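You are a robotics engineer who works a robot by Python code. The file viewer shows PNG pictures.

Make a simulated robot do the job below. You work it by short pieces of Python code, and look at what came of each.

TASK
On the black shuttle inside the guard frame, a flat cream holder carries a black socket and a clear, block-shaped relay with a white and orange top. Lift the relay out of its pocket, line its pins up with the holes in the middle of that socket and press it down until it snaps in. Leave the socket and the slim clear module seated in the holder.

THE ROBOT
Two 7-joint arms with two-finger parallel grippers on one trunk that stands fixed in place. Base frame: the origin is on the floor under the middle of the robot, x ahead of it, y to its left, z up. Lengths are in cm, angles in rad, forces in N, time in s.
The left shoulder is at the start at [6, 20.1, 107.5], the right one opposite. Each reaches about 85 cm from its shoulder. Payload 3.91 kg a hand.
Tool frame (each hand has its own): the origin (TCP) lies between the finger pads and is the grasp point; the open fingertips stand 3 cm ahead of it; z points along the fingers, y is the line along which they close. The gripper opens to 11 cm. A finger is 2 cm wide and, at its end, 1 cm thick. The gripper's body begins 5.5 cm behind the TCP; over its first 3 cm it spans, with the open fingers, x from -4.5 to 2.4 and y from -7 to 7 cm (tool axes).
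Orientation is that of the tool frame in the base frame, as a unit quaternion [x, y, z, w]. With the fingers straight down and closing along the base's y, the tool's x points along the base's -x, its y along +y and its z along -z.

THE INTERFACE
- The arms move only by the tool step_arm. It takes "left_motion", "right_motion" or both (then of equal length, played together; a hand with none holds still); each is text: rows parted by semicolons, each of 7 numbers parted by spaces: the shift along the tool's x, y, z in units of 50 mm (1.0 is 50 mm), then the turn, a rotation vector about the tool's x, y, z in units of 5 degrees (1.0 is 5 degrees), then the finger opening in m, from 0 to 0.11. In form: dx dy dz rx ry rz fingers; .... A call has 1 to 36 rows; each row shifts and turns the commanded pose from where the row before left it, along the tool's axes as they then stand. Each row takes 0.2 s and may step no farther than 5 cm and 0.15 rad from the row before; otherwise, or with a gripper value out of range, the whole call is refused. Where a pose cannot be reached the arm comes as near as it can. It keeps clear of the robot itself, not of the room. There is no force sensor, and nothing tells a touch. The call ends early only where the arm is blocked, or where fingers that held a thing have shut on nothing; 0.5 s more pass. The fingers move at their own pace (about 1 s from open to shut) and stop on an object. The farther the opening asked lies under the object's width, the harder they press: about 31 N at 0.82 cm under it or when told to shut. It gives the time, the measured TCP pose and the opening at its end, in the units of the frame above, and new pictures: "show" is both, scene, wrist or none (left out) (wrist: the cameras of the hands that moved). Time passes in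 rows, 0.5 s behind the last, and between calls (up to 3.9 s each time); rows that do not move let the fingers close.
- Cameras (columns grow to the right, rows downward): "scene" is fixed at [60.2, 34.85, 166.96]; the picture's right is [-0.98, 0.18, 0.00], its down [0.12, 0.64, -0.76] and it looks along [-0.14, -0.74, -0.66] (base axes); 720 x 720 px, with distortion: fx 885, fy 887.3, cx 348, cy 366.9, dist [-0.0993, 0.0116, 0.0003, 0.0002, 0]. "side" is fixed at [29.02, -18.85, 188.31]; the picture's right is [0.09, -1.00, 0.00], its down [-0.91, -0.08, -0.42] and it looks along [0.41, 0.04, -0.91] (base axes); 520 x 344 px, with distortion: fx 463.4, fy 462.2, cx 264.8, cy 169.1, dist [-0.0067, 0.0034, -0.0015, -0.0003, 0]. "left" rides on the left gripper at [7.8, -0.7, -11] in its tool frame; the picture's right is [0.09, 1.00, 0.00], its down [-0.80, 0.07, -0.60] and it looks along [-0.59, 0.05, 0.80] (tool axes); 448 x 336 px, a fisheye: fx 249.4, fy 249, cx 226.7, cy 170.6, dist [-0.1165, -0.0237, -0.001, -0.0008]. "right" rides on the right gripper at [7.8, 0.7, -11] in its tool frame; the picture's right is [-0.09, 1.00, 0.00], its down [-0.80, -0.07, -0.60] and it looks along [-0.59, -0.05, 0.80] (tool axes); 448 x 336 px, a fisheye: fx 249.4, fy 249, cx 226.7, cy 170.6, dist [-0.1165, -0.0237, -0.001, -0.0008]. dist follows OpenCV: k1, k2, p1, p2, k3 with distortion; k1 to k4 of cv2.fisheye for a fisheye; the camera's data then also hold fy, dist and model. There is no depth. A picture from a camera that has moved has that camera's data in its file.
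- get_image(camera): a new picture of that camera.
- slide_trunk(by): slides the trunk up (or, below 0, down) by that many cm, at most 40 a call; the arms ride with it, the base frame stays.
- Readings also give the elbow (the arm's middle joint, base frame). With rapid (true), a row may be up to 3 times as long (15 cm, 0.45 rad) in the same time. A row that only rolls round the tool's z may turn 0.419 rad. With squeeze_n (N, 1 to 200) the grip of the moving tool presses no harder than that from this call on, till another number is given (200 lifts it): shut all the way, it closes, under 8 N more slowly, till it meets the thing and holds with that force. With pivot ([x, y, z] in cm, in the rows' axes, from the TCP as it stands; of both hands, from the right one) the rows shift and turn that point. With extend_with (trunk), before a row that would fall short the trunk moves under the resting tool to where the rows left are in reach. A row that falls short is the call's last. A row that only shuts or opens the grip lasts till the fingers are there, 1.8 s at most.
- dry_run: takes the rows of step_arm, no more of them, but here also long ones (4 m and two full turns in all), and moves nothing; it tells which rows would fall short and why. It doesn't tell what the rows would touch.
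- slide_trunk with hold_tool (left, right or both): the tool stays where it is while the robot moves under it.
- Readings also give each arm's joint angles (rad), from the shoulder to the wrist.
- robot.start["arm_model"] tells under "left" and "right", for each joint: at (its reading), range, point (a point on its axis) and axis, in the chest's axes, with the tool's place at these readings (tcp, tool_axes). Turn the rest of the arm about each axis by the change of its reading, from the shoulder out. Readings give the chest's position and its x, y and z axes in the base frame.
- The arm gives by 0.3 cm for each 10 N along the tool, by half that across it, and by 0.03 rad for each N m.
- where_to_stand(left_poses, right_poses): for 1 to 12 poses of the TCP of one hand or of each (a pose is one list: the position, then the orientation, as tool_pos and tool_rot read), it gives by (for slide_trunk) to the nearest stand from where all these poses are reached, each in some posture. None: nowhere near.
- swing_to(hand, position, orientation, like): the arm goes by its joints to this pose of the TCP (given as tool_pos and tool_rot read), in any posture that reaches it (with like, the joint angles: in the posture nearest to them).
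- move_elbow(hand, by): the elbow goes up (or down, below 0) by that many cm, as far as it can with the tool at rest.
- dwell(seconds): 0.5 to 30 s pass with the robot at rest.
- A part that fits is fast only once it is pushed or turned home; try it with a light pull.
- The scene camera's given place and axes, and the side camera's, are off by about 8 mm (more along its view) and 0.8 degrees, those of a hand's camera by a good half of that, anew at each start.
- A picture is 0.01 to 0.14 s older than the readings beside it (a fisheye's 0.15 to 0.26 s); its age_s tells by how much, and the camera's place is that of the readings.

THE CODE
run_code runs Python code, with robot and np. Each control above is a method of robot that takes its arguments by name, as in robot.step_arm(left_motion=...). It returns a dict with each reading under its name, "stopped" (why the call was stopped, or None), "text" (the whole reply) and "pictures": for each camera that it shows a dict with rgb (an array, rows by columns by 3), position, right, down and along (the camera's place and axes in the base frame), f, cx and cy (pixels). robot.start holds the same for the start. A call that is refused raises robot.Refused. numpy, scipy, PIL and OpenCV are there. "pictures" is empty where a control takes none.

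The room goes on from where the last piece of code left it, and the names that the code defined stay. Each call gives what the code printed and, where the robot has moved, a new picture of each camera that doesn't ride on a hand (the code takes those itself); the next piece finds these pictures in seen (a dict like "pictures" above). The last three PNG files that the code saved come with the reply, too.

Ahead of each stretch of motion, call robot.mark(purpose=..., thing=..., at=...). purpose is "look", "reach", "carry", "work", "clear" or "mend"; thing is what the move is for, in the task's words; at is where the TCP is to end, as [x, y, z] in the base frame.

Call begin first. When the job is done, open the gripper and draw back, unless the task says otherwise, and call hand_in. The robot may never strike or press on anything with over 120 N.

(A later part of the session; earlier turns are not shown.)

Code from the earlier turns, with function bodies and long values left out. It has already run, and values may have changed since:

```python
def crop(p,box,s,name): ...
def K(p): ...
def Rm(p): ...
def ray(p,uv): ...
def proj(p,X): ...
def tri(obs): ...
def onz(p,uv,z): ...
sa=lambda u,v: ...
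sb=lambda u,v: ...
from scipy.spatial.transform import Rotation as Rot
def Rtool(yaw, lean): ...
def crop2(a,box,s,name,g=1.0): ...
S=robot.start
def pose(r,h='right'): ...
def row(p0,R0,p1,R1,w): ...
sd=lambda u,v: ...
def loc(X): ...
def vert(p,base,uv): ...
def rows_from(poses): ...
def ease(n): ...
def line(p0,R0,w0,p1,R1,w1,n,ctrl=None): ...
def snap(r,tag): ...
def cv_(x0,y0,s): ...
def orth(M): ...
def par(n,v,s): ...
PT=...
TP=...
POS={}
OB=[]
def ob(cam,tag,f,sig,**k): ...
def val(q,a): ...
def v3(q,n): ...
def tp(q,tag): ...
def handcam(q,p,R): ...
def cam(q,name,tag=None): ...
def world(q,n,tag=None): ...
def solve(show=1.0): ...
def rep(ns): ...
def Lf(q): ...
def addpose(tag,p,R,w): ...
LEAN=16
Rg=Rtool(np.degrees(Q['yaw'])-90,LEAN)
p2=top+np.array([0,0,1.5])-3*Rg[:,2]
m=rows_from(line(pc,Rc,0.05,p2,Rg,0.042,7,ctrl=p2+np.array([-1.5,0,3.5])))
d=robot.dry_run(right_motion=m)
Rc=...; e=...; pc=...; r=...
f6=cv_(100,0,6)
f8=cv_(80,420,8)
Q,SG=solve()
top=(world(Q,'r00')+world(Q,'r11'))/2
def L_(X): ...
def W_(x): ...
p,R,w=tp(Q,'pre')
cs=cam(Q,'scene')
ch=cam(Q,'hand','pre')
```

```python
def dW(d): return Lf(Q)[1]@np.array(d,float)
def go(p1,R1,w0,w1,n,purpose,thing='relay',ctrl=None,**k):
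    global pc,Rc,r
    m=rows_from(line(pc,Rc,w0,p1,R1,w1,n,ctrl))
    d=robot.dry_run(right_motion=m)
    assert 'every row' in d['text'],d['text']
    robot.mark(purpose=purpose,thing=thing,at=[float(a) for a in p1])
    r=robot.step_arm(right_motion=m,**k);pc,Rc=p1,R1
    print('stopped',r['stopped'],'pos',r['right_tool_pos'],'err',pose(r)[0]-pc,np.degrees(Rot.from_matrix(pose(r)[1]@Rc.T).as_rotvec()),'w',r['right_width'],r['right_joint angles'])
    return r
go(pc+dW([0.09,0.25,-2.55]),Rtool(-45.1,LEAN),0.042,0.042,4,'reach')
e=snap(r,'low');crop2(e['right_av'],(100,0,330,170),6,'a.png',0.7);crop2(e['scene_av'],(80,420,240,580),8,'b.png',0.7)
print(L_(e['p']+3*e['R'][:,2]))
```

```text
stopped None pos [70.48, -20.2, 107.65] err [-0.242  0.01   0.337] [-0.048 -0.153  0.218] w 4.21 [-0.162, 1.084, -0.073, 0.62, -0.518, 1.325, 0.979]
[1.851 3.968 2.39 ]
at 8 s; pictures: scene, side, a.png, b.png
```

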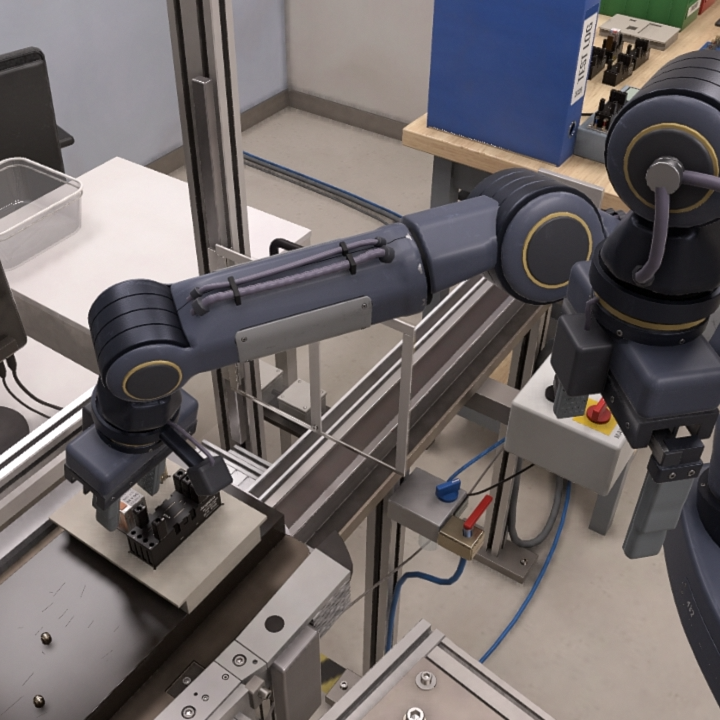

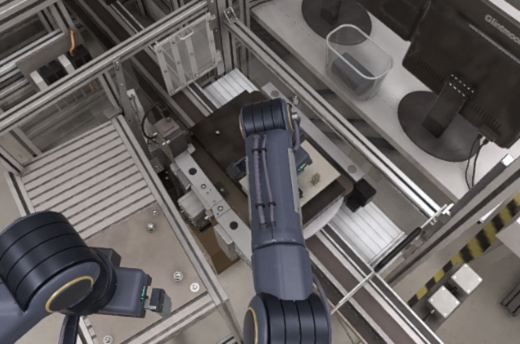

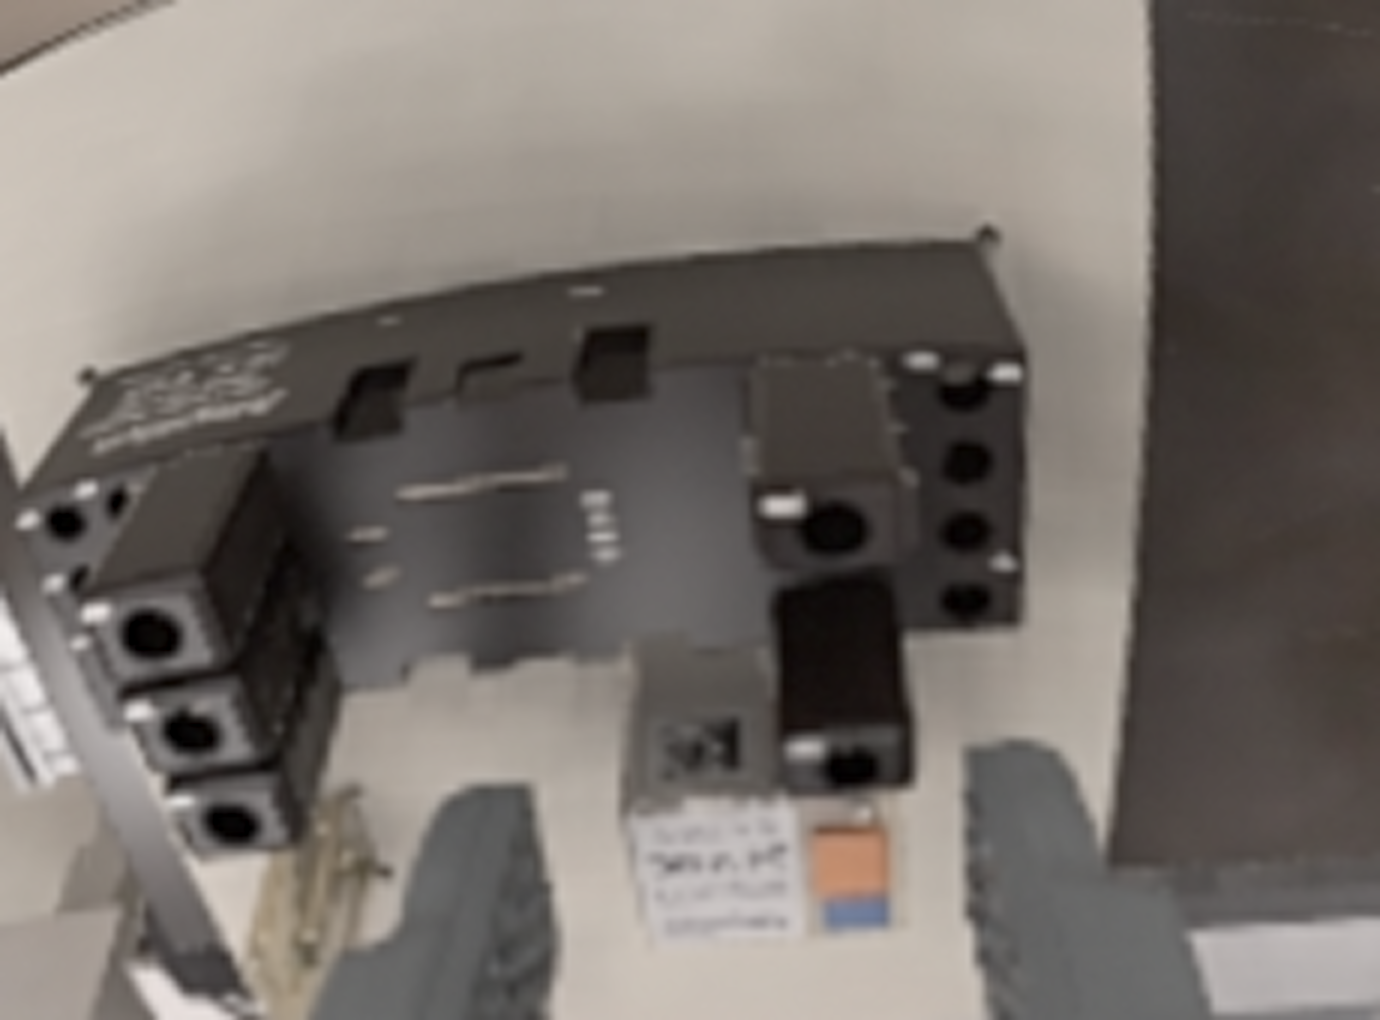

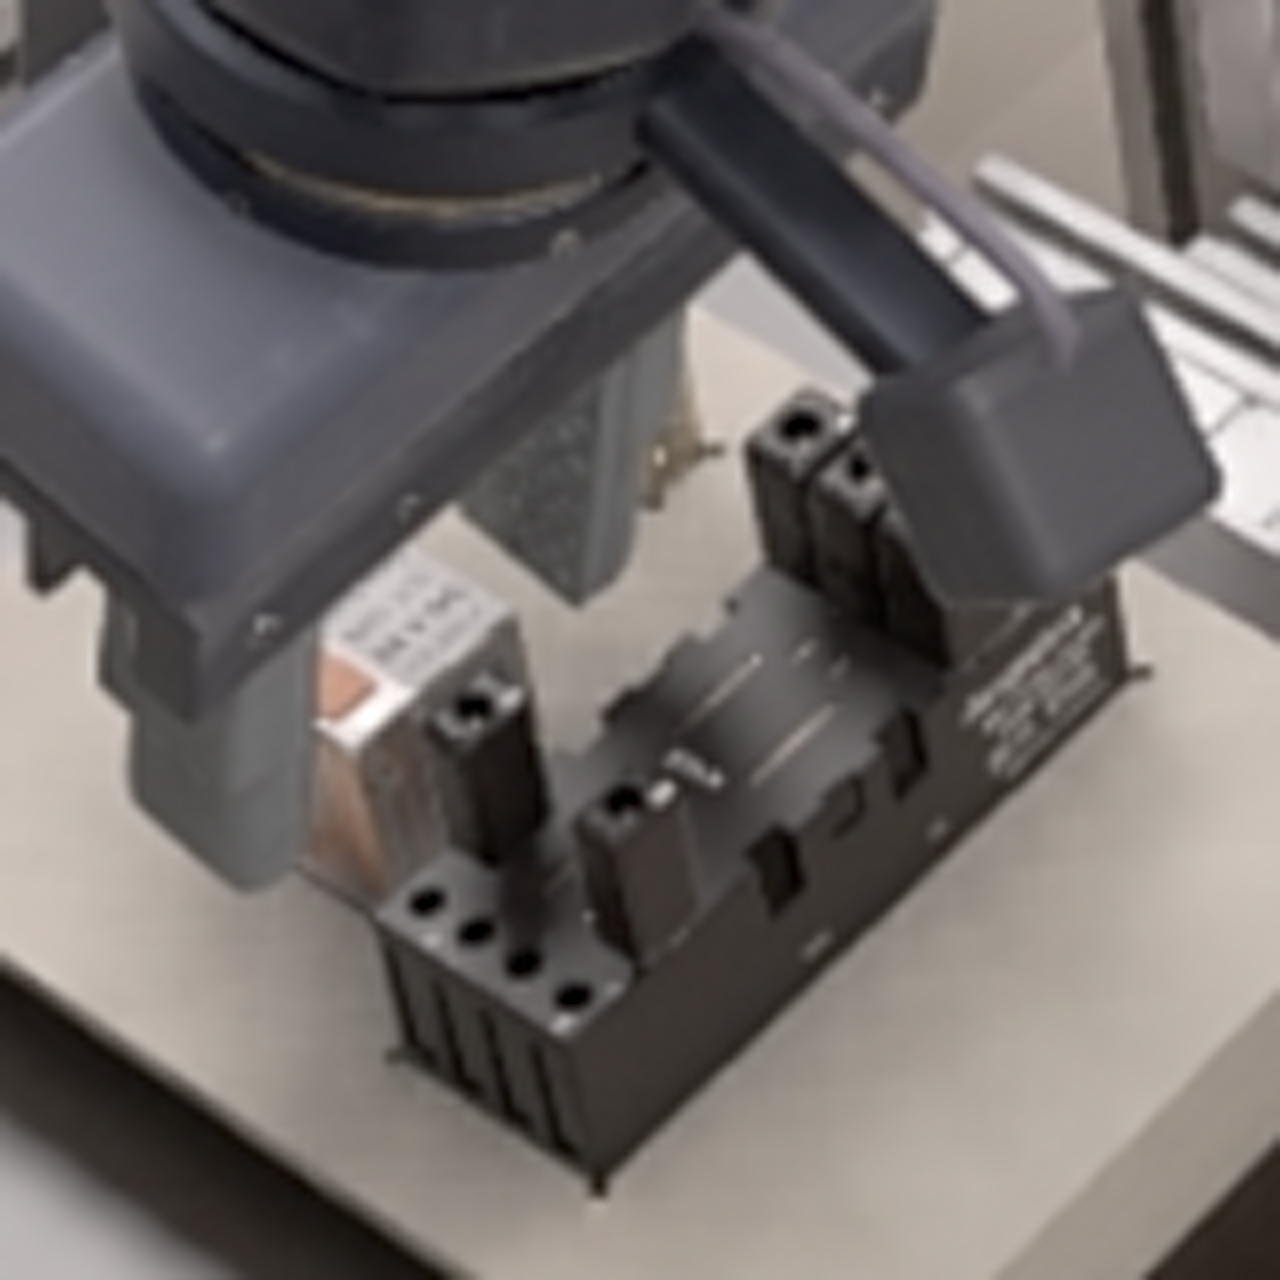

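```python
addpose('low',e['p'],e['R'],e['w'])
ob('hand','low',f6,0.5,t1=(850,766),t2=(835,526),t3=(232,823),t4=(192,732),t5=(150,634),e0=(963,388),e1=(966,462),e2=(965,531),e3=(966,599),a0=(65,522),s2a=(567,471),s2b=(398,495),s1a=(587,579),s1b=(428,602),c2=(367,535),c1=(381,578),p00=(87,376),p10=(988,235),k11=(1020,625),k10=(1026,349),r00=(626,813),r01=(648,947),org=(850,860),blu=(856,913),m11=(381,871))
ob('scene','low',f8,0.6,fm2=(457,508),fm=(578,607),sp1=(265,628),sp0=(411,503))
Q,SG=solve()
rep(['Ox','Oy','Oz','yaw','zd','zt','rz','ru0','ru1','rv0','rv1','sa','sb','sv','cu','cvv','handt0','handt1','handt2']+[n for n in Q if n.startswith(('low','pre'))])
for t in ('pre','low'):
    p,R,w=tp(Q,t);print('tip',L_(p+3*R[:,2]),Lf(Q)[1].T@R)
```

```text
res ('hand', 'way', 'h00') [-0.192 -1.197]
  res ('hand', 'way', 'h01') [ 0.855 -0.986]
  res ('hand', 'way', 'h11') [-0.788  0.921]
  res ('hand', 'way', 't2') [1.023 0.449]
  res ('hand', 'way', 'fm') [-1.009  1.527]
  res ('scene', 'pre', 'fm2') [-1.018  1.169]
  res ('scene', 'pre', 'fm') [-1.353  0.712]
  res ('scene', 'low', 'fm2') [ 0.375 -1.264]
  res ('scene', 'low', 'fm') [-0.335 -1.729]
  res ('scene', 'low', 'sp1') [ 0.405 -1.799]
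  res ('scene', 'low', 'sp0') [ 0.276 -1.832]
{'Ox': (66.943, 0.065), 'Oy': (-19.302, 0.072), 'Oz': (102.253, 0.133), 'yaw': (0.785, 0.003), 'zd': (2.482, 0.035), 'zt': (4.635, 0.046), 'rz': (3.158, 0.054), 'ru0': (0.684, 0.023), 'ru1': (3.273, 0.043), 'rv0': (2.961, 0.046), 'rv1': (4.941, 0.054), 'sa': (0.679, 0.019), 'sb': (-0.809, 0.02), 'sv': (0.605, 0.011), 'cu': (-1.199, 0.021), 'cvv': (0.252, 0.016), 'handt0': (-0.306, 0.067), 'handt1': (0.027, 0.033), 'handt2': (0.682, 0.117), 'pret0': (-0.036, 0.045), 'prer0': (0.001, 0.002), 'pret1': (0.005, 0.044), 'prer1': (-0.002, 0.002), 'pret2': (-0.234, 0.071), 'prer2': (0.001, 0.002), 'lowt0': (0.027, 0.046), 'lowr0': (-0.001, 0.002), 'lowt1': (-0.001, 0.045), 'lowr1': (0.001, 0.002), 'lowt2': (0.128, 0.073), 'lowr2': (0.001, 0.002)}
tip [1.904 3.843 4.772] [[-0.005  1.     0.005]
 [-0.96  -0.006  0.279]
 [-0.279  0.004 -0.96 ]]
tip [1.889 3.989 2.643] [[-0.003  1.     0.001]
 [-0.961 -0.003  0.278]
 [-0.278 -0.    -0.961]]
at 8 s; pictures: none, as the robot has not moved
```

```python
g=robot.get_image(camera='right');print(g['text'])
e2=snap(r,'low2');crop2(e2['right_av'],(100,0,330,170),6,'a.png',0.7);crop2(e2['scene_av'],(80,420,240,580),8,'b.png',0.7)
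print(e2['right']['position'],e['right']['position'],np.abs(e2['right_av']-e['right_av']).mean())
```

```text
taken
[ 63.38 -12.32 116.11] [ 63.38 -12.32 116.11] 2.764457996740363
at 8 s; pictures: a.png, b.png
```

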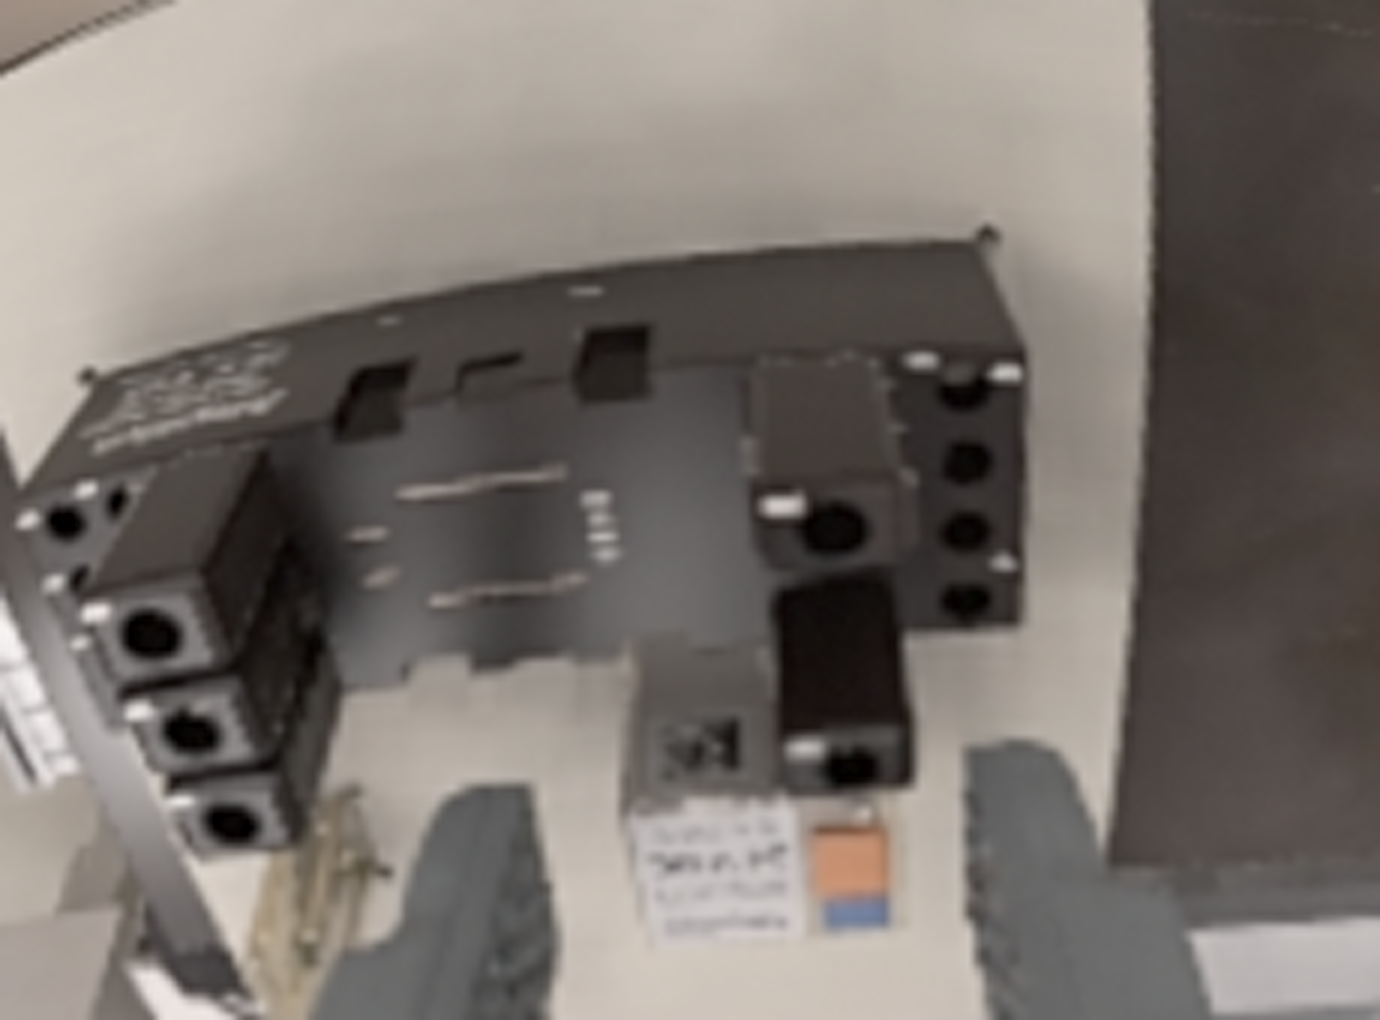

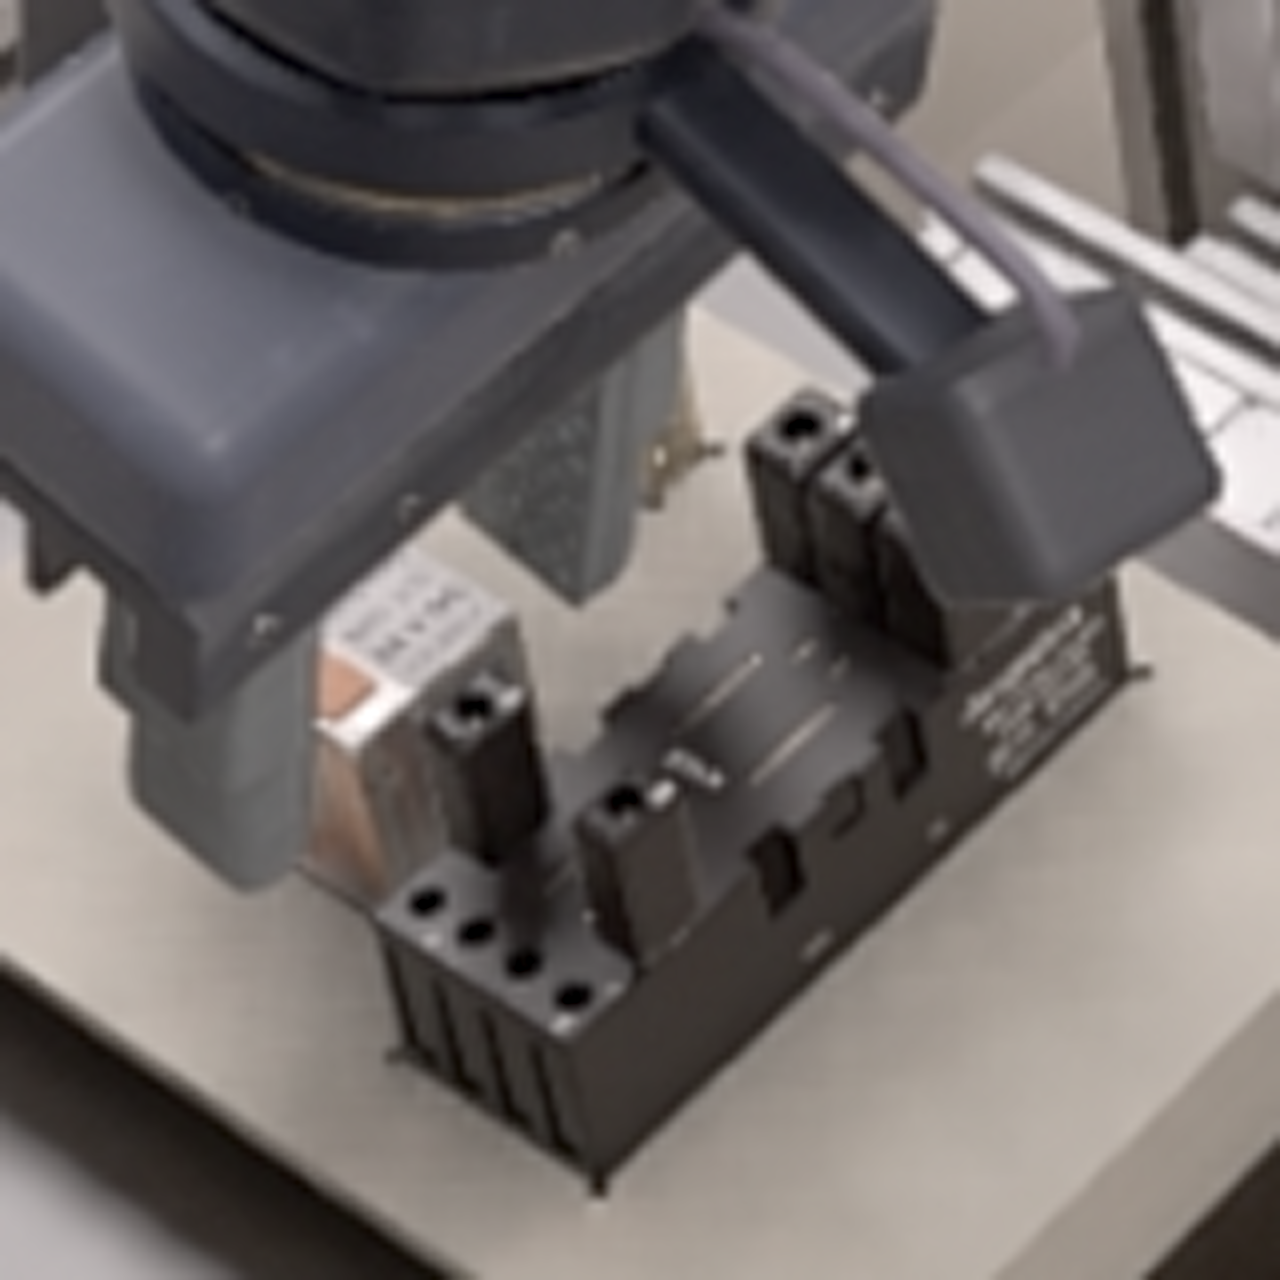

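```python
r=robot.dwell(seconds=0.5);print(r['t'],r['right_tool_pos'],r['right_tool_rot'])
e=snap(r,'low2');crop2(e['right_av'],(100,0,330,170),6,'a.png',0.7);crop2(e['scene_av'],(80,420,240,580),8,'b.png',0.7)
print(e['right']['position'])
```

```text
8.4 [70.51, -20.19, 107.63] [0.378, 0.915, -0.053, 0.13]
[ 63.4  -12.31 116.09]
at 8 s; pictures: scene, side, a.png, b.png
```

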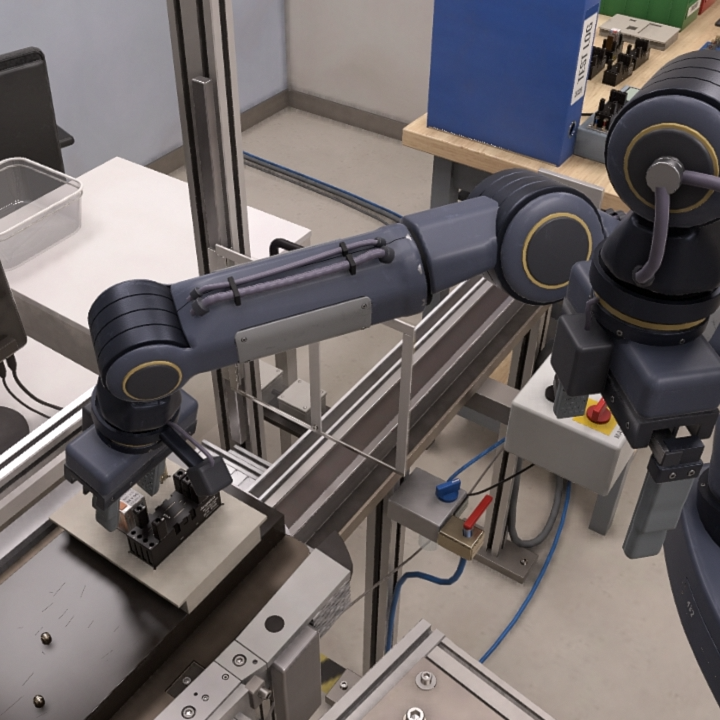

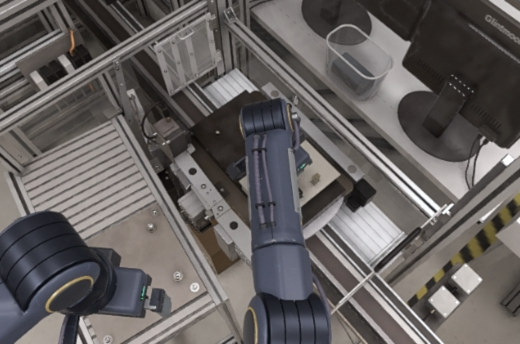

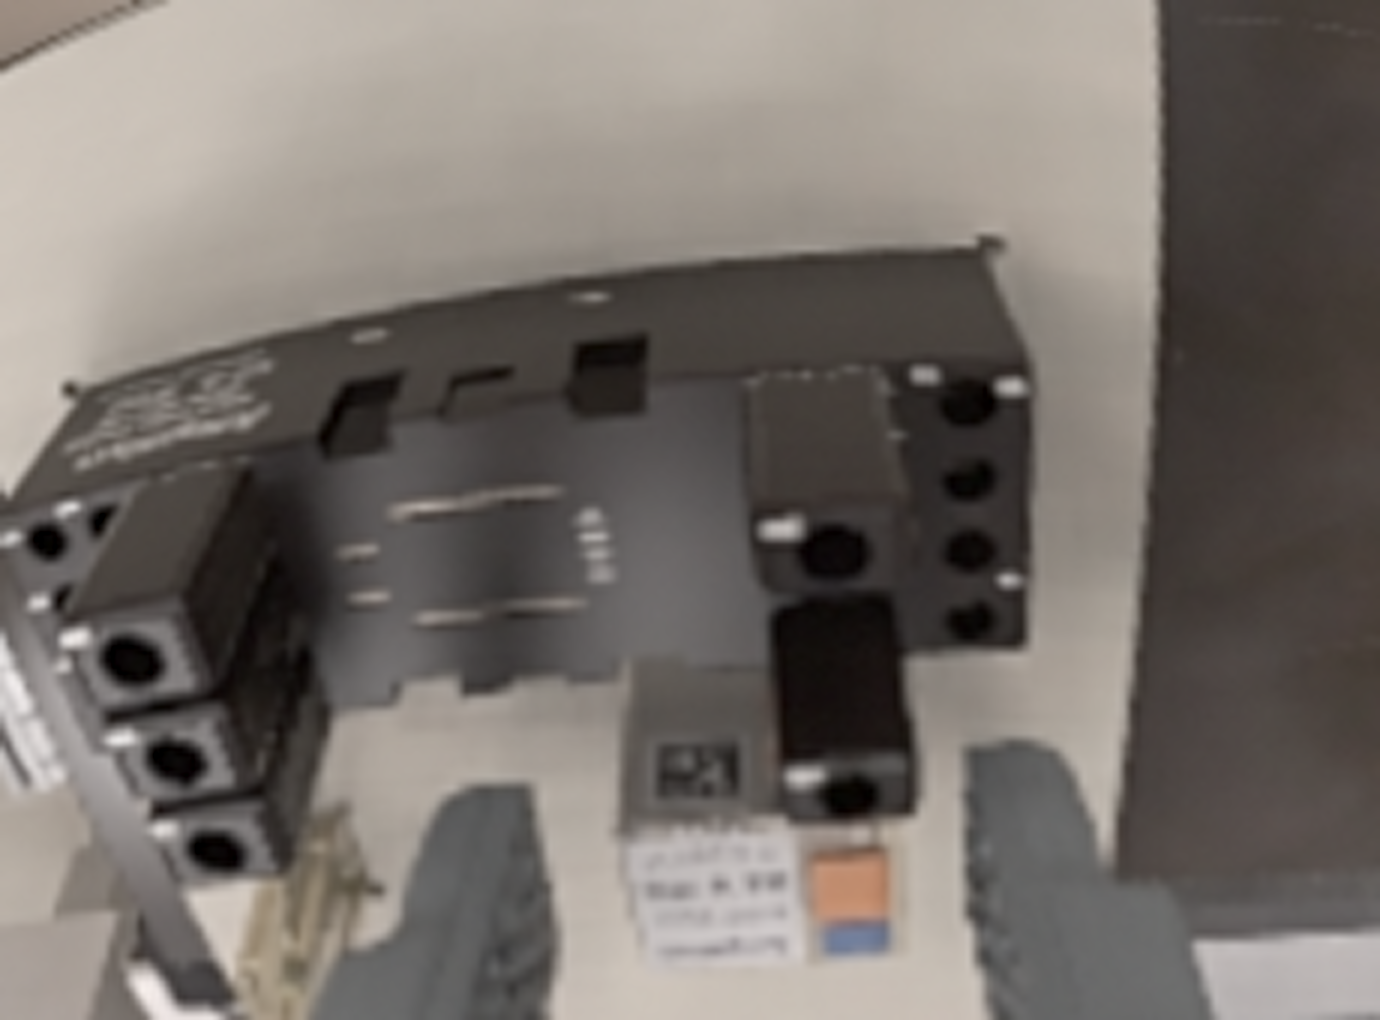

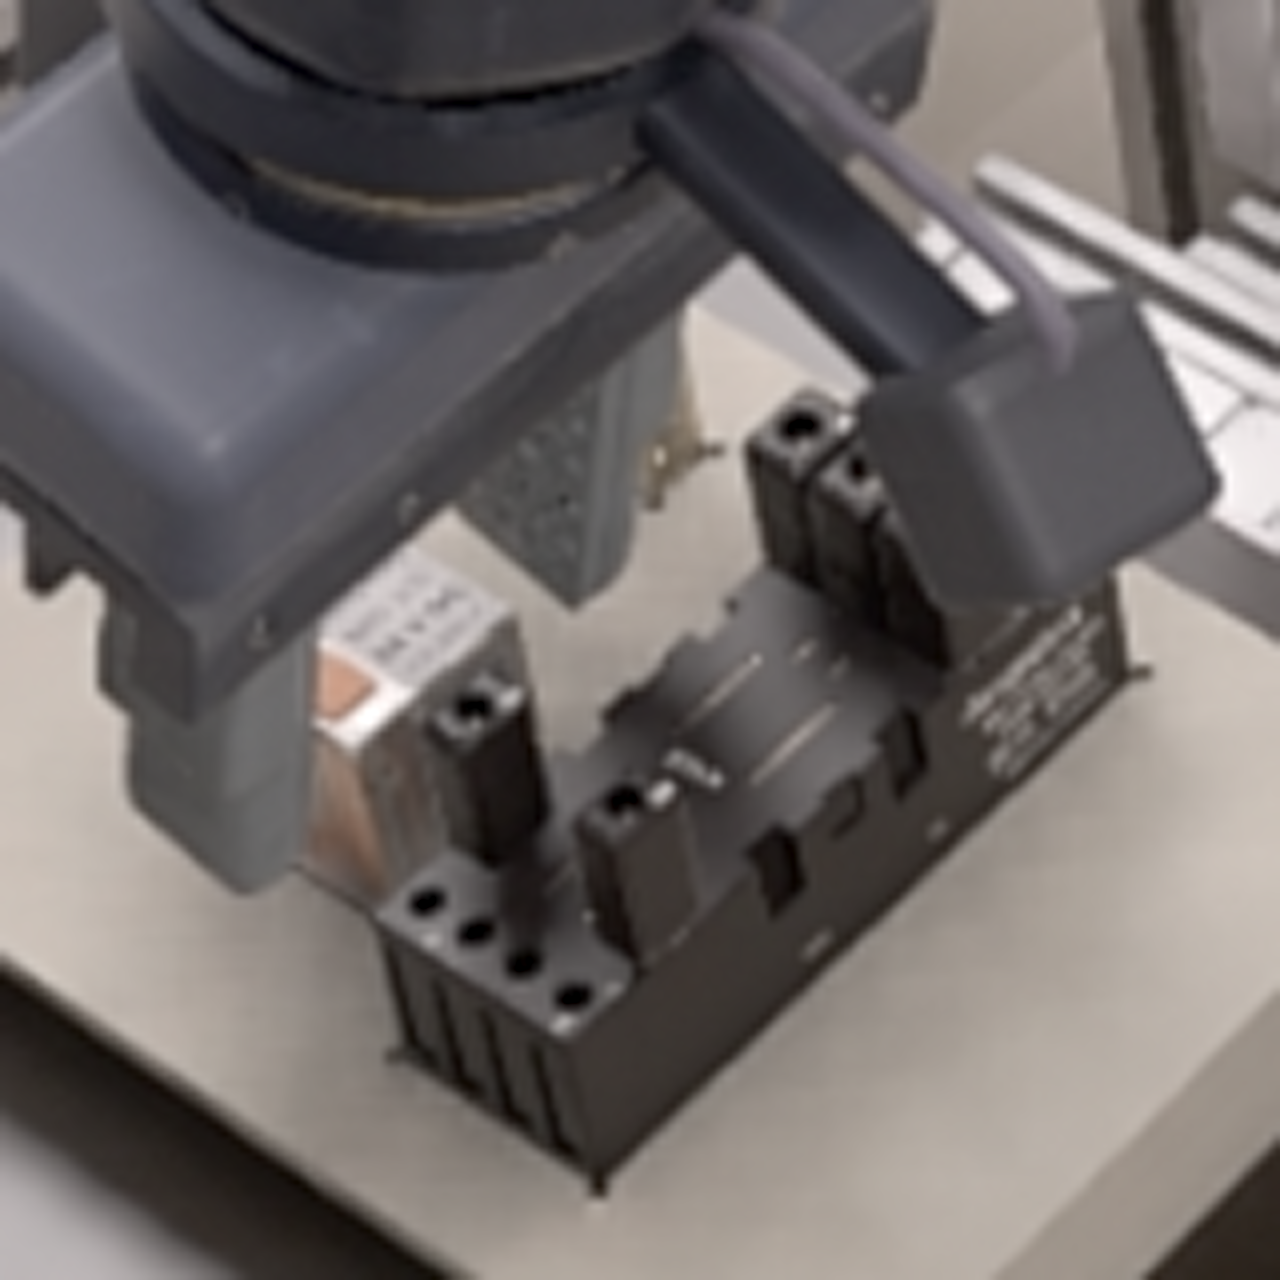

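```python
for t in ('way','pre','low'):
    addpose(t+'S',*POS[t])
    for i in range(3): par(f'{t}St{i}',0,0.4);par(f'{t}Sr{i}',0,0.008)
OB[:]=[(c,t+'S' if c=='hand' and t in('way','pre','low') else t,n,uv,s) for c,t,n,uv,s in OB if not (c=='hand' and t=='way' and n in('fm','fp'))]
addpose('low2',e['p'],e['R'],e['w'])
ob('hand','low2',f6,0.5,t1=(850,794),t2=(833,550),t3=(214,850),t4=(174,760),t5=(131,661),e0=(968,403),e1=(970,480),e2=(970,550),e3=(970,620),a0=(48,541),s2a=(562,490),s2b=(389,514),s1a=(585,602),s1b=(414,621),c2=(357,552),c1=(369,599),p00=(71,389),p10=(991,243),k11=(1026,646),k10=(1032,360),r00=(620,838),r01=(643,970),org=(848,886),blu=(855,938),m11=(373,887))
ob('scene','low2',f8,0.6,fm2=(454,510),fm=(574,611),sp1=(262,631),sp0=(408,505))
Q,SG=solve()
rep(['Ox','Oy','Oz','yaw','zd','zt','rz','ru0','ru1','rv0','rv1','sa','sb','sv','cu','cvv','handt0','handt1','handt2','fx','fo']+[n for n in Q if n.startswith(('low2','lowSt','preSt','waySt'))])
for t in ('pre','low2'):
    p,R,w=tp(Q,t);print('tip',L_(p+3*R[:,2]),Lf(Q)[1].T@R)
print(L_(world(Q,'fm','low2')))
```

```text
res ('hand', 'wayS', 'h01') [ 1.039 -1.019]
  res ('hand', 'wayS', 'h11') [-0.737  0.69 ]
  res ('hand', 'start', 'h00') [-0.305  1.094]
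{'Ox': (66.892, 0.063), 'Oy': (-19.175, 0.081), 'Oz': (102.516, 0.123), 'yaw': (0.784, 0.004), 'zd': (2.47, 0.034), 'zt': (4.609, 0.044), 'rz': (3.152, 0.052), 'ru0': (0.681, 0.021), 'ru1': (3.263, 0.042), 'rv0': (2.937, 0.044), 'rv1': (4.906, 0.052), 'sa': (0.684, 0.018), 'sb': (-0.808, 0.018), 'sv': (0.602, 0.01), 'cu': (-1.188, 0.019), 'cvv': (0.255, 0.013), 'handt0': (-0.206, 0.069), 'handt1': (0.029, 0.034), 'handt2': (0.659, 0.12), 'fx': (0.956, 0.02), 'fo': (0.105, 0.04), 'waySt0': (-0.027, 0.084), 'waySt1': (0.073, 0.089), 'waySt2': (0.228, 0.111), 'preSt0': (-0.012, 0.05), 'preSt1': (0.016, 0.059), 'preSt2': (-0.095, 0.063), 'lowSt0': (0.014, 0.048), 'lowSt1': (0.027, 0.057), 'lowSt2': (0.345, 0.061), 'low2t0': (0.044, 0.046), 'low2r0': (0.0, 0.002), 'low2t1': (-0.003, 0.054), 'low2r1': (0.0, 0.002), 'low2t2': (-0.019, 0.056), 'low2r2': (0.001, 0.002)}
tip [1.771 3.865 4.702] [[-0.005  1.     0.002]
 [-0.96  -0.005  0.278]
 [-0.278  0.001 -0.961]]
tip [1.882 4.14  2.213] [[-0.004  1.     0.003]
 [-0.961 -0.004  0.278]
 [-0.278  0.001 -0.961]]
[-0.331  3.23   1.949]
at 8 s; pictures: none, as the robot has not moved
```

```python
pg=pc+dW([0.08,0,0])
pl=pg+np.array([0,0,4.4])
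ps=[(pc,Rc,0.042),(pg,Rc,0.034),(pg,Rc,0.015),(pg,Rc,0.015)]+line(pg,Rc,0.015,pl,Rc,0.015,8)[1:]
print(robot.dry_run(right_motion=rows_from(ps))['text'])
robot.mark(purpose='reach',thing='relay',at=[float(a) for a in pg])
r=robot.step_arm(right_motion=rows_from(ps[:3]));pc=pg;print(r['t'],r['stopped'],r['right_tool_pos'],r['right_tool_rot'],r['right_width'])
eg=snap(r,'grip');crop2(eg['right_av'],(100,0,330,170),6,'c.png',0.7)
if 2.2<r['right_width']<3.0:
    go(pl,Rc,0.015,0.015,8,'carry')
    r=robot.dwell(seconds=0.5);print(r['t'],r['right_tool_pos'],r['right_tool_rot'])
    e=snap(r,'up');crop2(e['right_av'],(100,0,330,170),6,'a.png',0.7);crop2(e['scene_av'],(80,420,240,580),8,'b.png',0.7)
```

```text
every row is in reach
9.6 None [70.62, -20.12, 107.56] [0.377, 0.916, -0.053, 0.129] 2.58
stopped None pos [70.58, -20.13, 111.98] err [-0.199  0.023  0.267] [-0.013 -0.027  0.36 ] w 2.58 [-0.183, 1.091, -0.072, 0.473, -0.508, 1.461, 0.927]
12.2 [70.58, -20.14, 111.97] [0.377, 0.916, -0.053, 0.129]
at 12 s; pictures: scene, side, c.png, a.png, b.png
```

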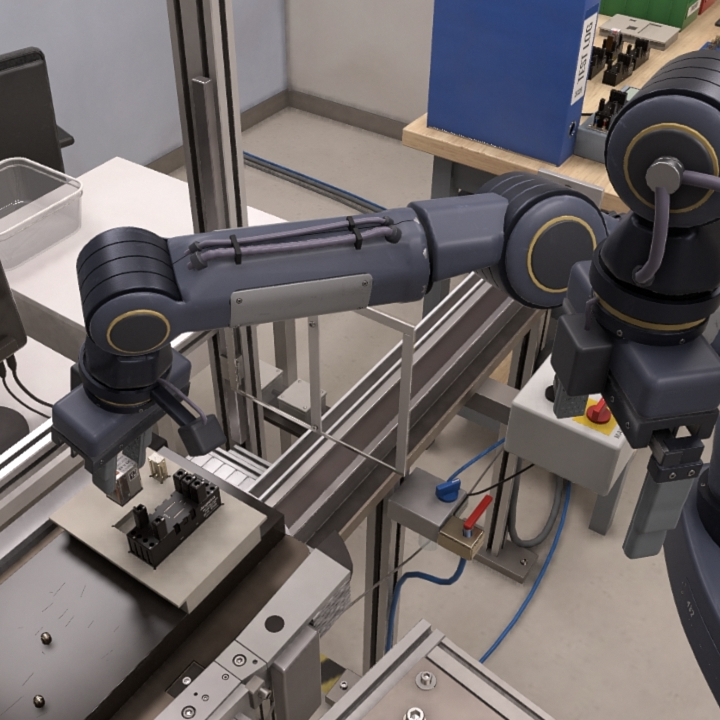

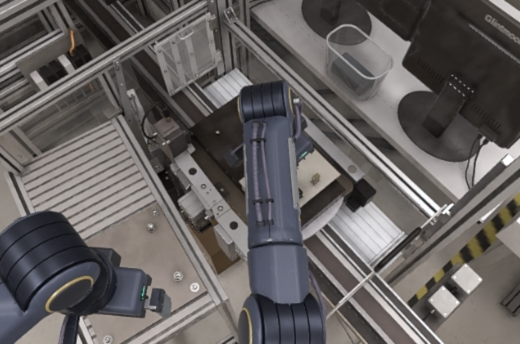

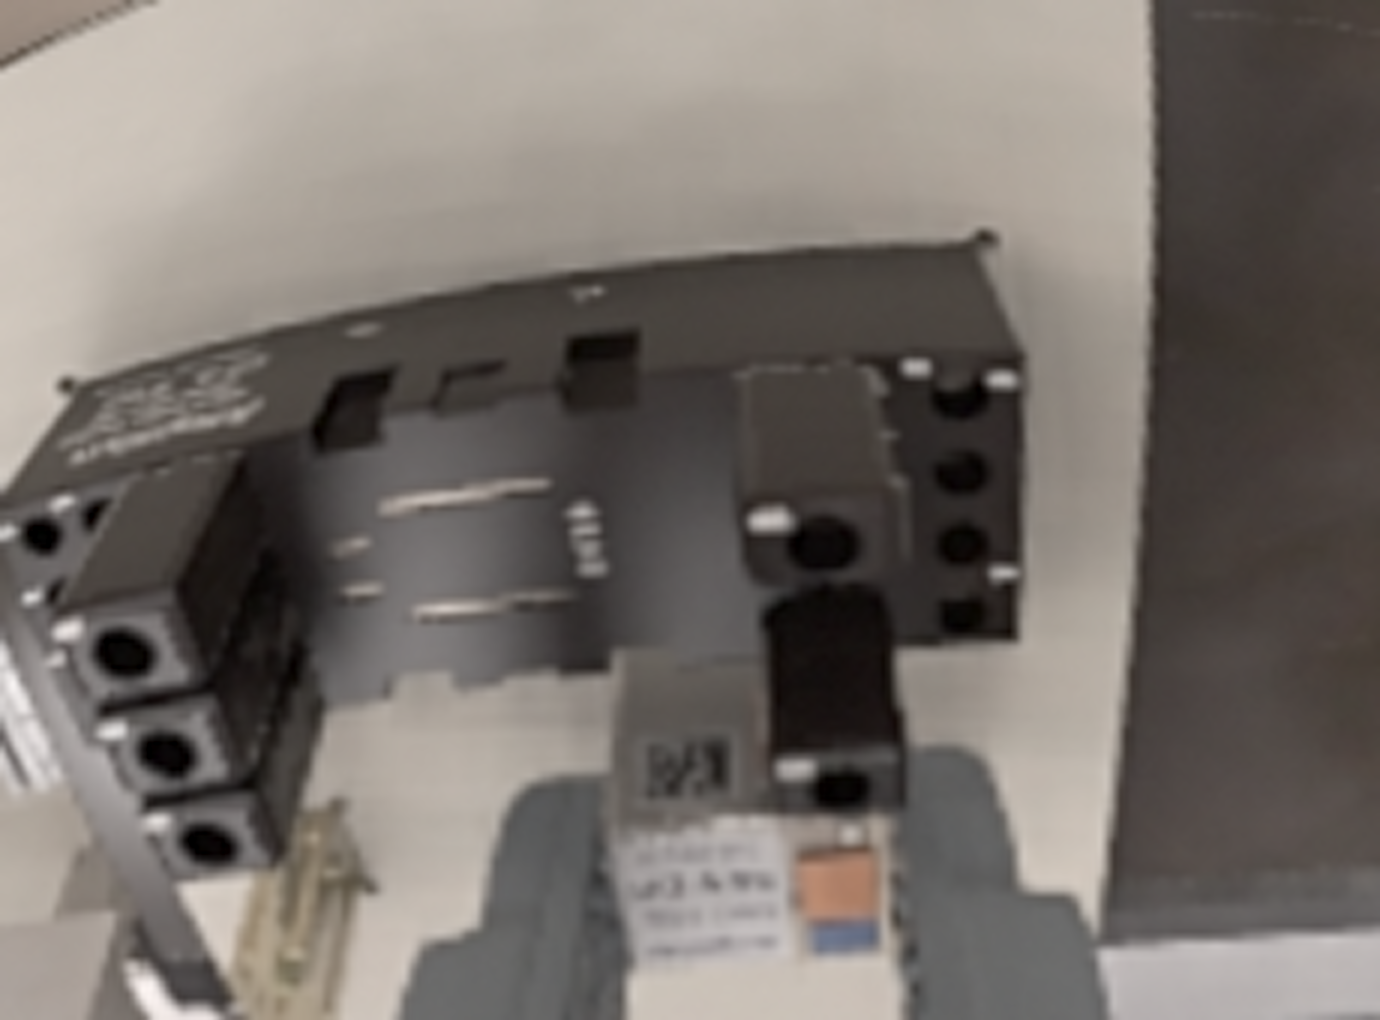

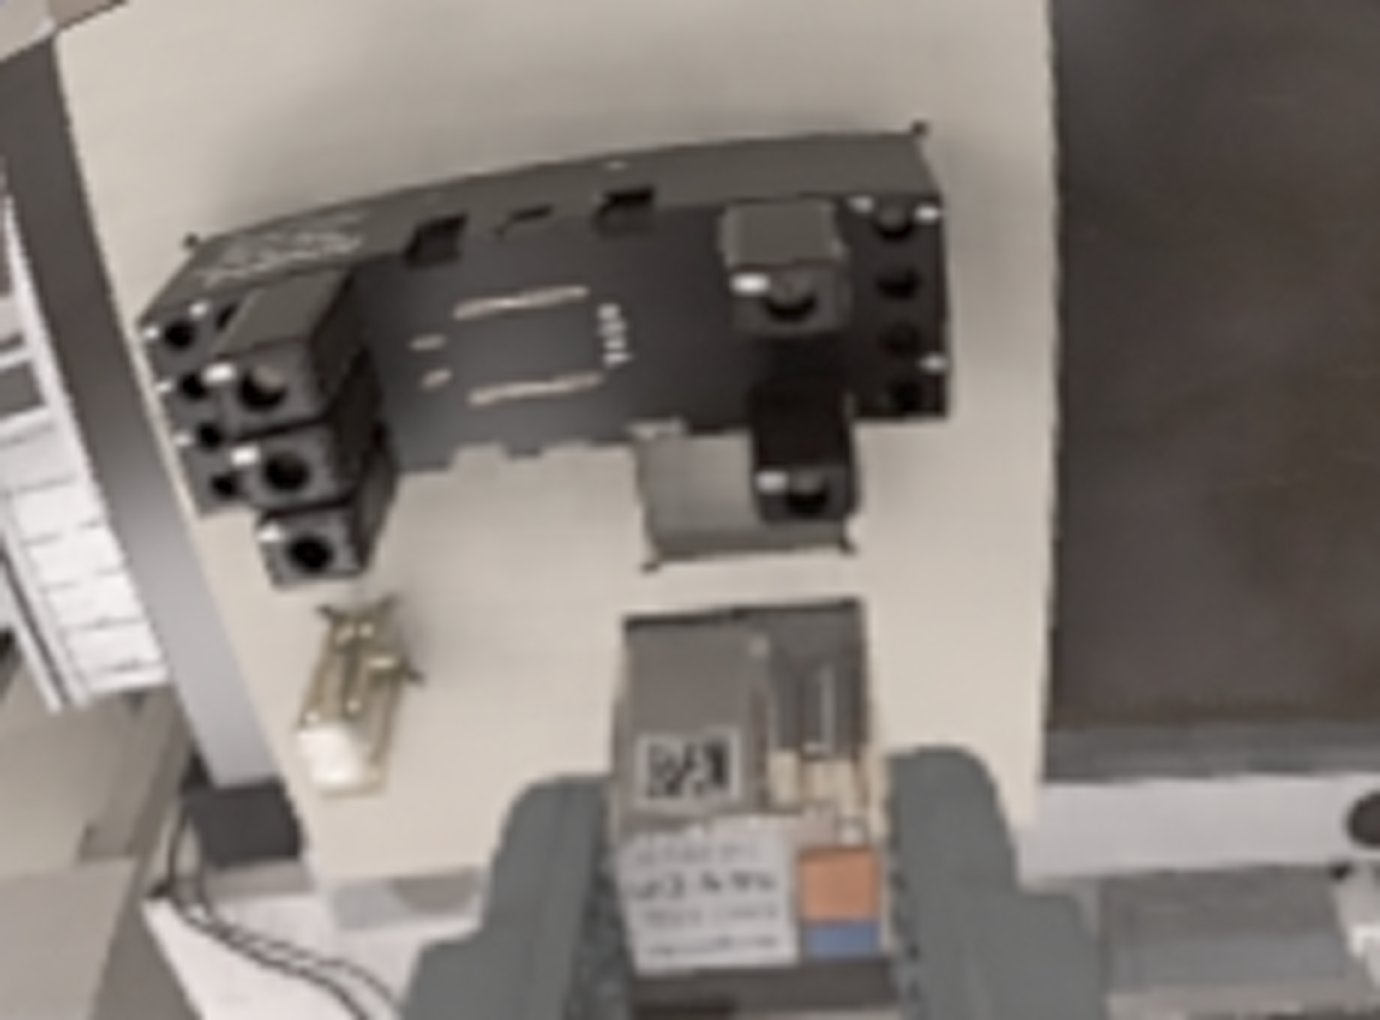

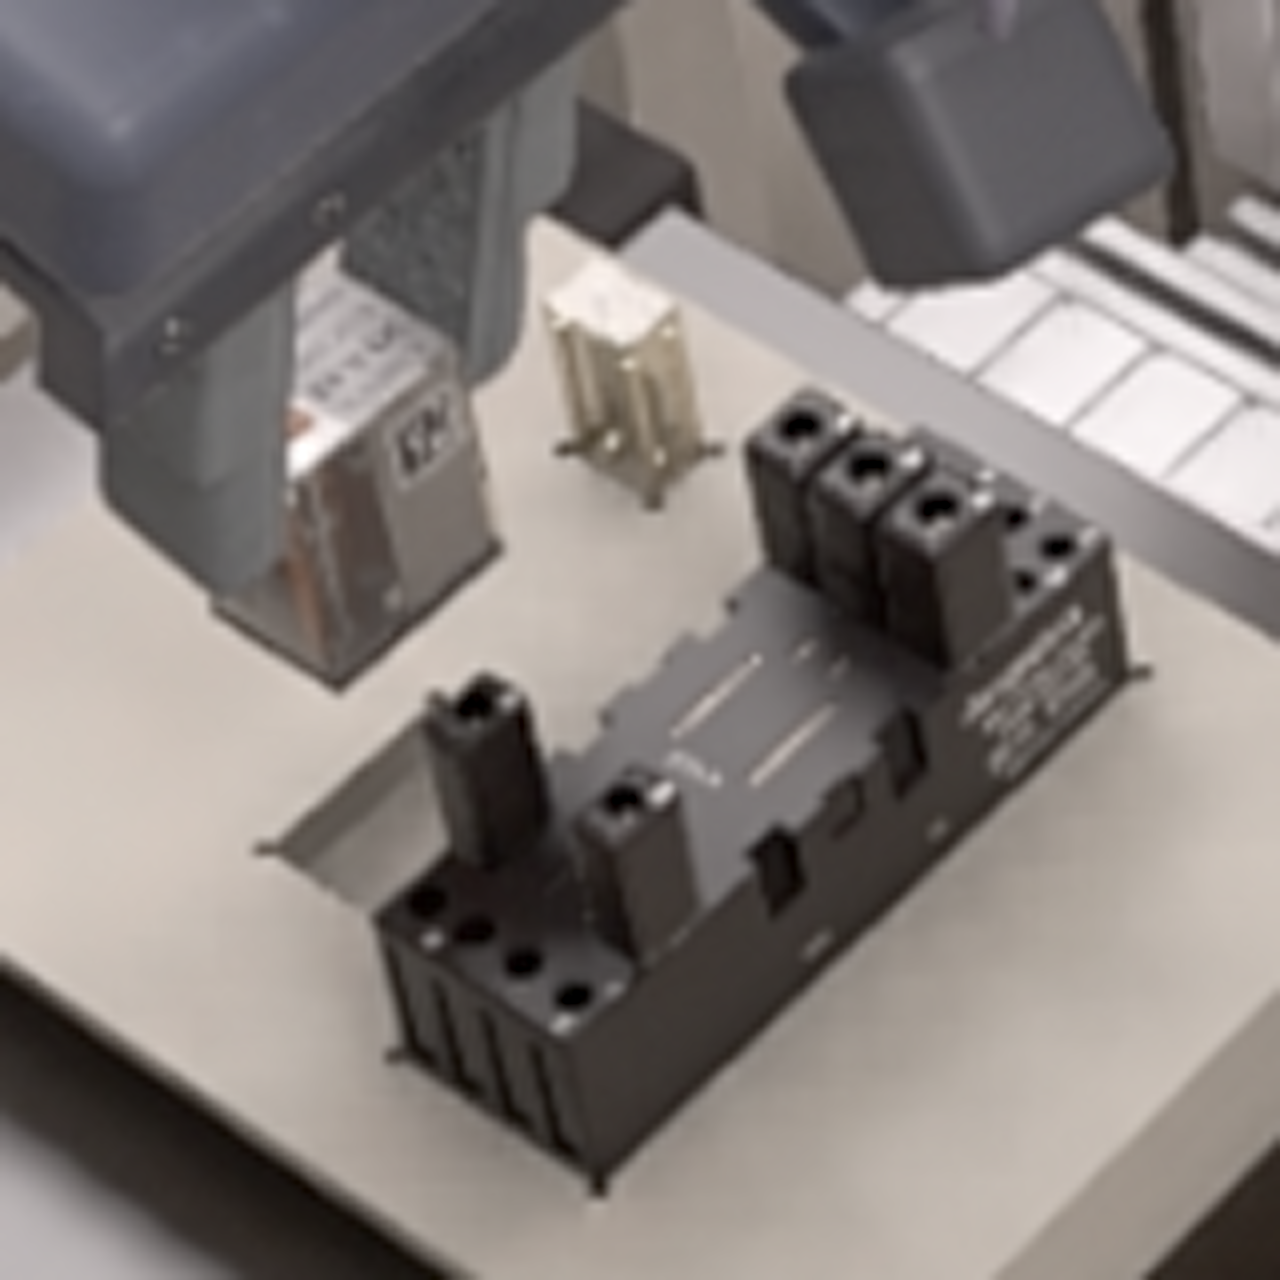

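```python
addpose('up',e['p'],e['R'],e['w']);addpose('grip',eg['p'],eg['R'],eg['w'])
ob('hand','up',f6,0.5,t3=(311,553),t4=(286,471),a0=(177,333),a3=(228,485),e1=(899,283),e2=(902,339),s2a=(589,290),s2b=(454,312),s1a=(606,378),s1b=(470,399),c2=(428,344),c1=(435,380),p00=(191,241),p10=(920,128),k11=(948,416),k10=(942,192),m11=(418,677))
ob('hand','grip',f6,0.5,t1=(841,787),t2=(824,542),t3=(208,843),t4=(167,753),t5=(124,652),e0=(959,396),e1=(961,472),e2=(962,544),e3=(961,613),a0=(42,536),s2a=(552,483),s2b=(381,508),s1a=(576,595),s1b=(411,614),c2=(351,546),c1=(361,593),p00=(67,384),p10=(986,237),k11=(1018,638),k10=(1024,353))
ob('scene','up',f8,0.6,sp1=(176,333),sp0=(331,210))
# relay frame in the tool
Rrel0=Rtool(-45,LEAN).T@Rot.from_euler('z',45,degrees=True).as_matrix()@np.diag([1,-1,1.])
for n,vv in dict(gt0=0.9,gt1=0,gt2=5.4,gl=1.35,gw=1.05,gh=3.5,gou=0.8,gov=-0.17,goz=0.1,gbu=0.85,gbv=0.7,pu0=0.5,pu1=3.45,pv1=5.1).items(): par(n,vv,1)
for i in range(3): par(f'gr{i}',0,0.03 if i==1 else 0.008)
def relT(q): return v3(q,'gt'),Rot.from_rotvec(v3(q,'gr')).as_matrix()@Rrel0
def rl(f): return lambda q,w:relT(q)[0]+relT(q)[1]@np.array(f(q))
TP.update(g00=rl(lambda q:(-q['gl'],-q['gw'],0)),g10=rl(lambda q:(q['gl'],-q['gw'],0)),g11=rl(lambda q:(q['gl'],q['gw'],0)),
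  G00=rl(lambda q:((q['ru0']-q['ru1'])/2,(q['rv0']-q['rv1'])/2,q['gh'])),G01=rl(lambda q:((q['ru0']-q['ru1'])/2,(q['rv1']-q['rv0'])/2,q['gh'])),G10=rl(lambda q:((q['ru1']-q['ru0'])/2,(q['rv0']-q['rv1'])/2,q['gh'])),
  Gorg=rl(lambda q:(q['ou']-(q['ru0']+q['ru1'])/2,q['ov']-(q['rv0']+q['rv1'])/2,q['gh']+q['oz']-q['rz'])),Gblu=rl(lambda q:(q['bu']-(q['ru0']+q['ru1'])/2,q['bv']-(q['rv0']+q['rv1'])/2,q['gh'])))
PT.update(q01=('pu0','pv1',0),q11=('pu1','pv1',0))
ob('hand','up',f6,0.5,g00=(624,618),g10=(862,599),G00=(611,835),G01=(635,966),Gorg=(839,886),Gblu=(845,937),q01=(649,566),q11=(849,547))
ob('scene','up',f8,0.4,g00=(503,549),g10=(339,692),g11=(210,607),G00=(444,351),G10=(292,482),q01=(436,699),q11=(264,848))
Q,SG=solve()
rep(['Ox','Oy','Oz','yaw','zd','zt','rz','ru0','ru1','rv0','rv1','sa','sb','sv','cu','cvv','L','W','pu0','pu1','pv1']+[n for n in Q if n.startswith(('g','up'))])
def relpose(t):
    p,R,w=tp(Q,t);a,b=relT(Q);return L_(p+R@a),Lf(Q)[1].T@R@b
for t in ('grip','up'): print(t,*relpose(t))
crop2(e['scene_av'],(100,450,170,545),13,'a.png',0.9);crop2(e['right_av'],(190,60,260,170),11,'b.png',0.9)
gl=robot.get_image(camera='left')['pictures']['left'];print(proj(gl,W_(relpose('up')[0])))
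```

```text
res ('hand', 'wayS', 'h01') [ 1.06 -1.  ]
  res ('hand', 'wayS', 'h11') [-0.704  0.712]
  res ('hand', 'start', 'h00') [-0.432  1.155]
  res ('scene', 'up', 'G00') [ 1.245 -0.517]
{'Ox': (66.88, 0.057), 'Oy': (-19.184, 0.071), 'Oz': (102.478, 0.116), 'yaw': (0.786, 0.003), 'zd': (2.475, 0.033), 'zt': (4.614, 0.042), 'rz': (3.141, 0.049), 'ru0': (0.684, 0.019), 'ru1': (3.236, 0.036), 'rv0': (2.946, 0.042), 'rv1': (4.909, 0.049), 'sa': (0.689, 0.015), 'sb': (-0.808, 0.016), 'sv': (0.601, 0.008), 'cu': (-1.184, 0.017), 'cvv': (0.255, 0.011), 'L': (4.553, 0.029), 'W': (1.517, 0.014), 'pu0': (0.569, 0.033), 'pu1': (3.402, 0.036), 'pv1': (5.048, 0.043), 'upt0': (0.011, 0.035), 'upr0': (0.001, 0.002), 'upt1': (0.033, 0.041), 'upr1': (0.0, 0.002), 'upt2': (0.053, 0.046), 'upr2': (-0.001, 0.002), 'gript0': (0.012, 0.035), 'gripr0': (-0.0, 0.002), 'gript1': (-0.07, 0.04), 'gripr1': (-0.0, 0.002), 'gript2': (0.037, 0.044), 'gripr2': (-0.0, 0.002), 'gt0': (0.832, 0.062), 'gt1': (0.013, 0.031), 'gt2': (5.359, 0.137), 'gl': (1.31, 0.018), 'gw': (1.058, 0.027), 'gh': (3.345, 0.059), 'gou': (0.8, 1.0), 'gov': (-0.17, 1.0), 'goz': (0.1, 1.0), 'gbu': (0.85, 1.0), 'gbv': (0.7, 1.0), 'gr0': (-0.007, 0.007), 'gr1': (-0.003, 0.014), 'gr2': (0.007, 0.007)}
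grip [ 1.956  4.046 -0.261] [[ 1.    -0.002 -0.009]
 [ 0.002  1.    -0.003]
 [ 0.009  0.003  1.   ]]
up [1.989 3.955 4.165] [[ 1.    -0.003 -0.009]
 [ 0.003  1.    -0.002]
 [ 0.009  0.002  1.   ]]
[118.662 223.911]
at 12 s; pictures: a.png, b.png
```

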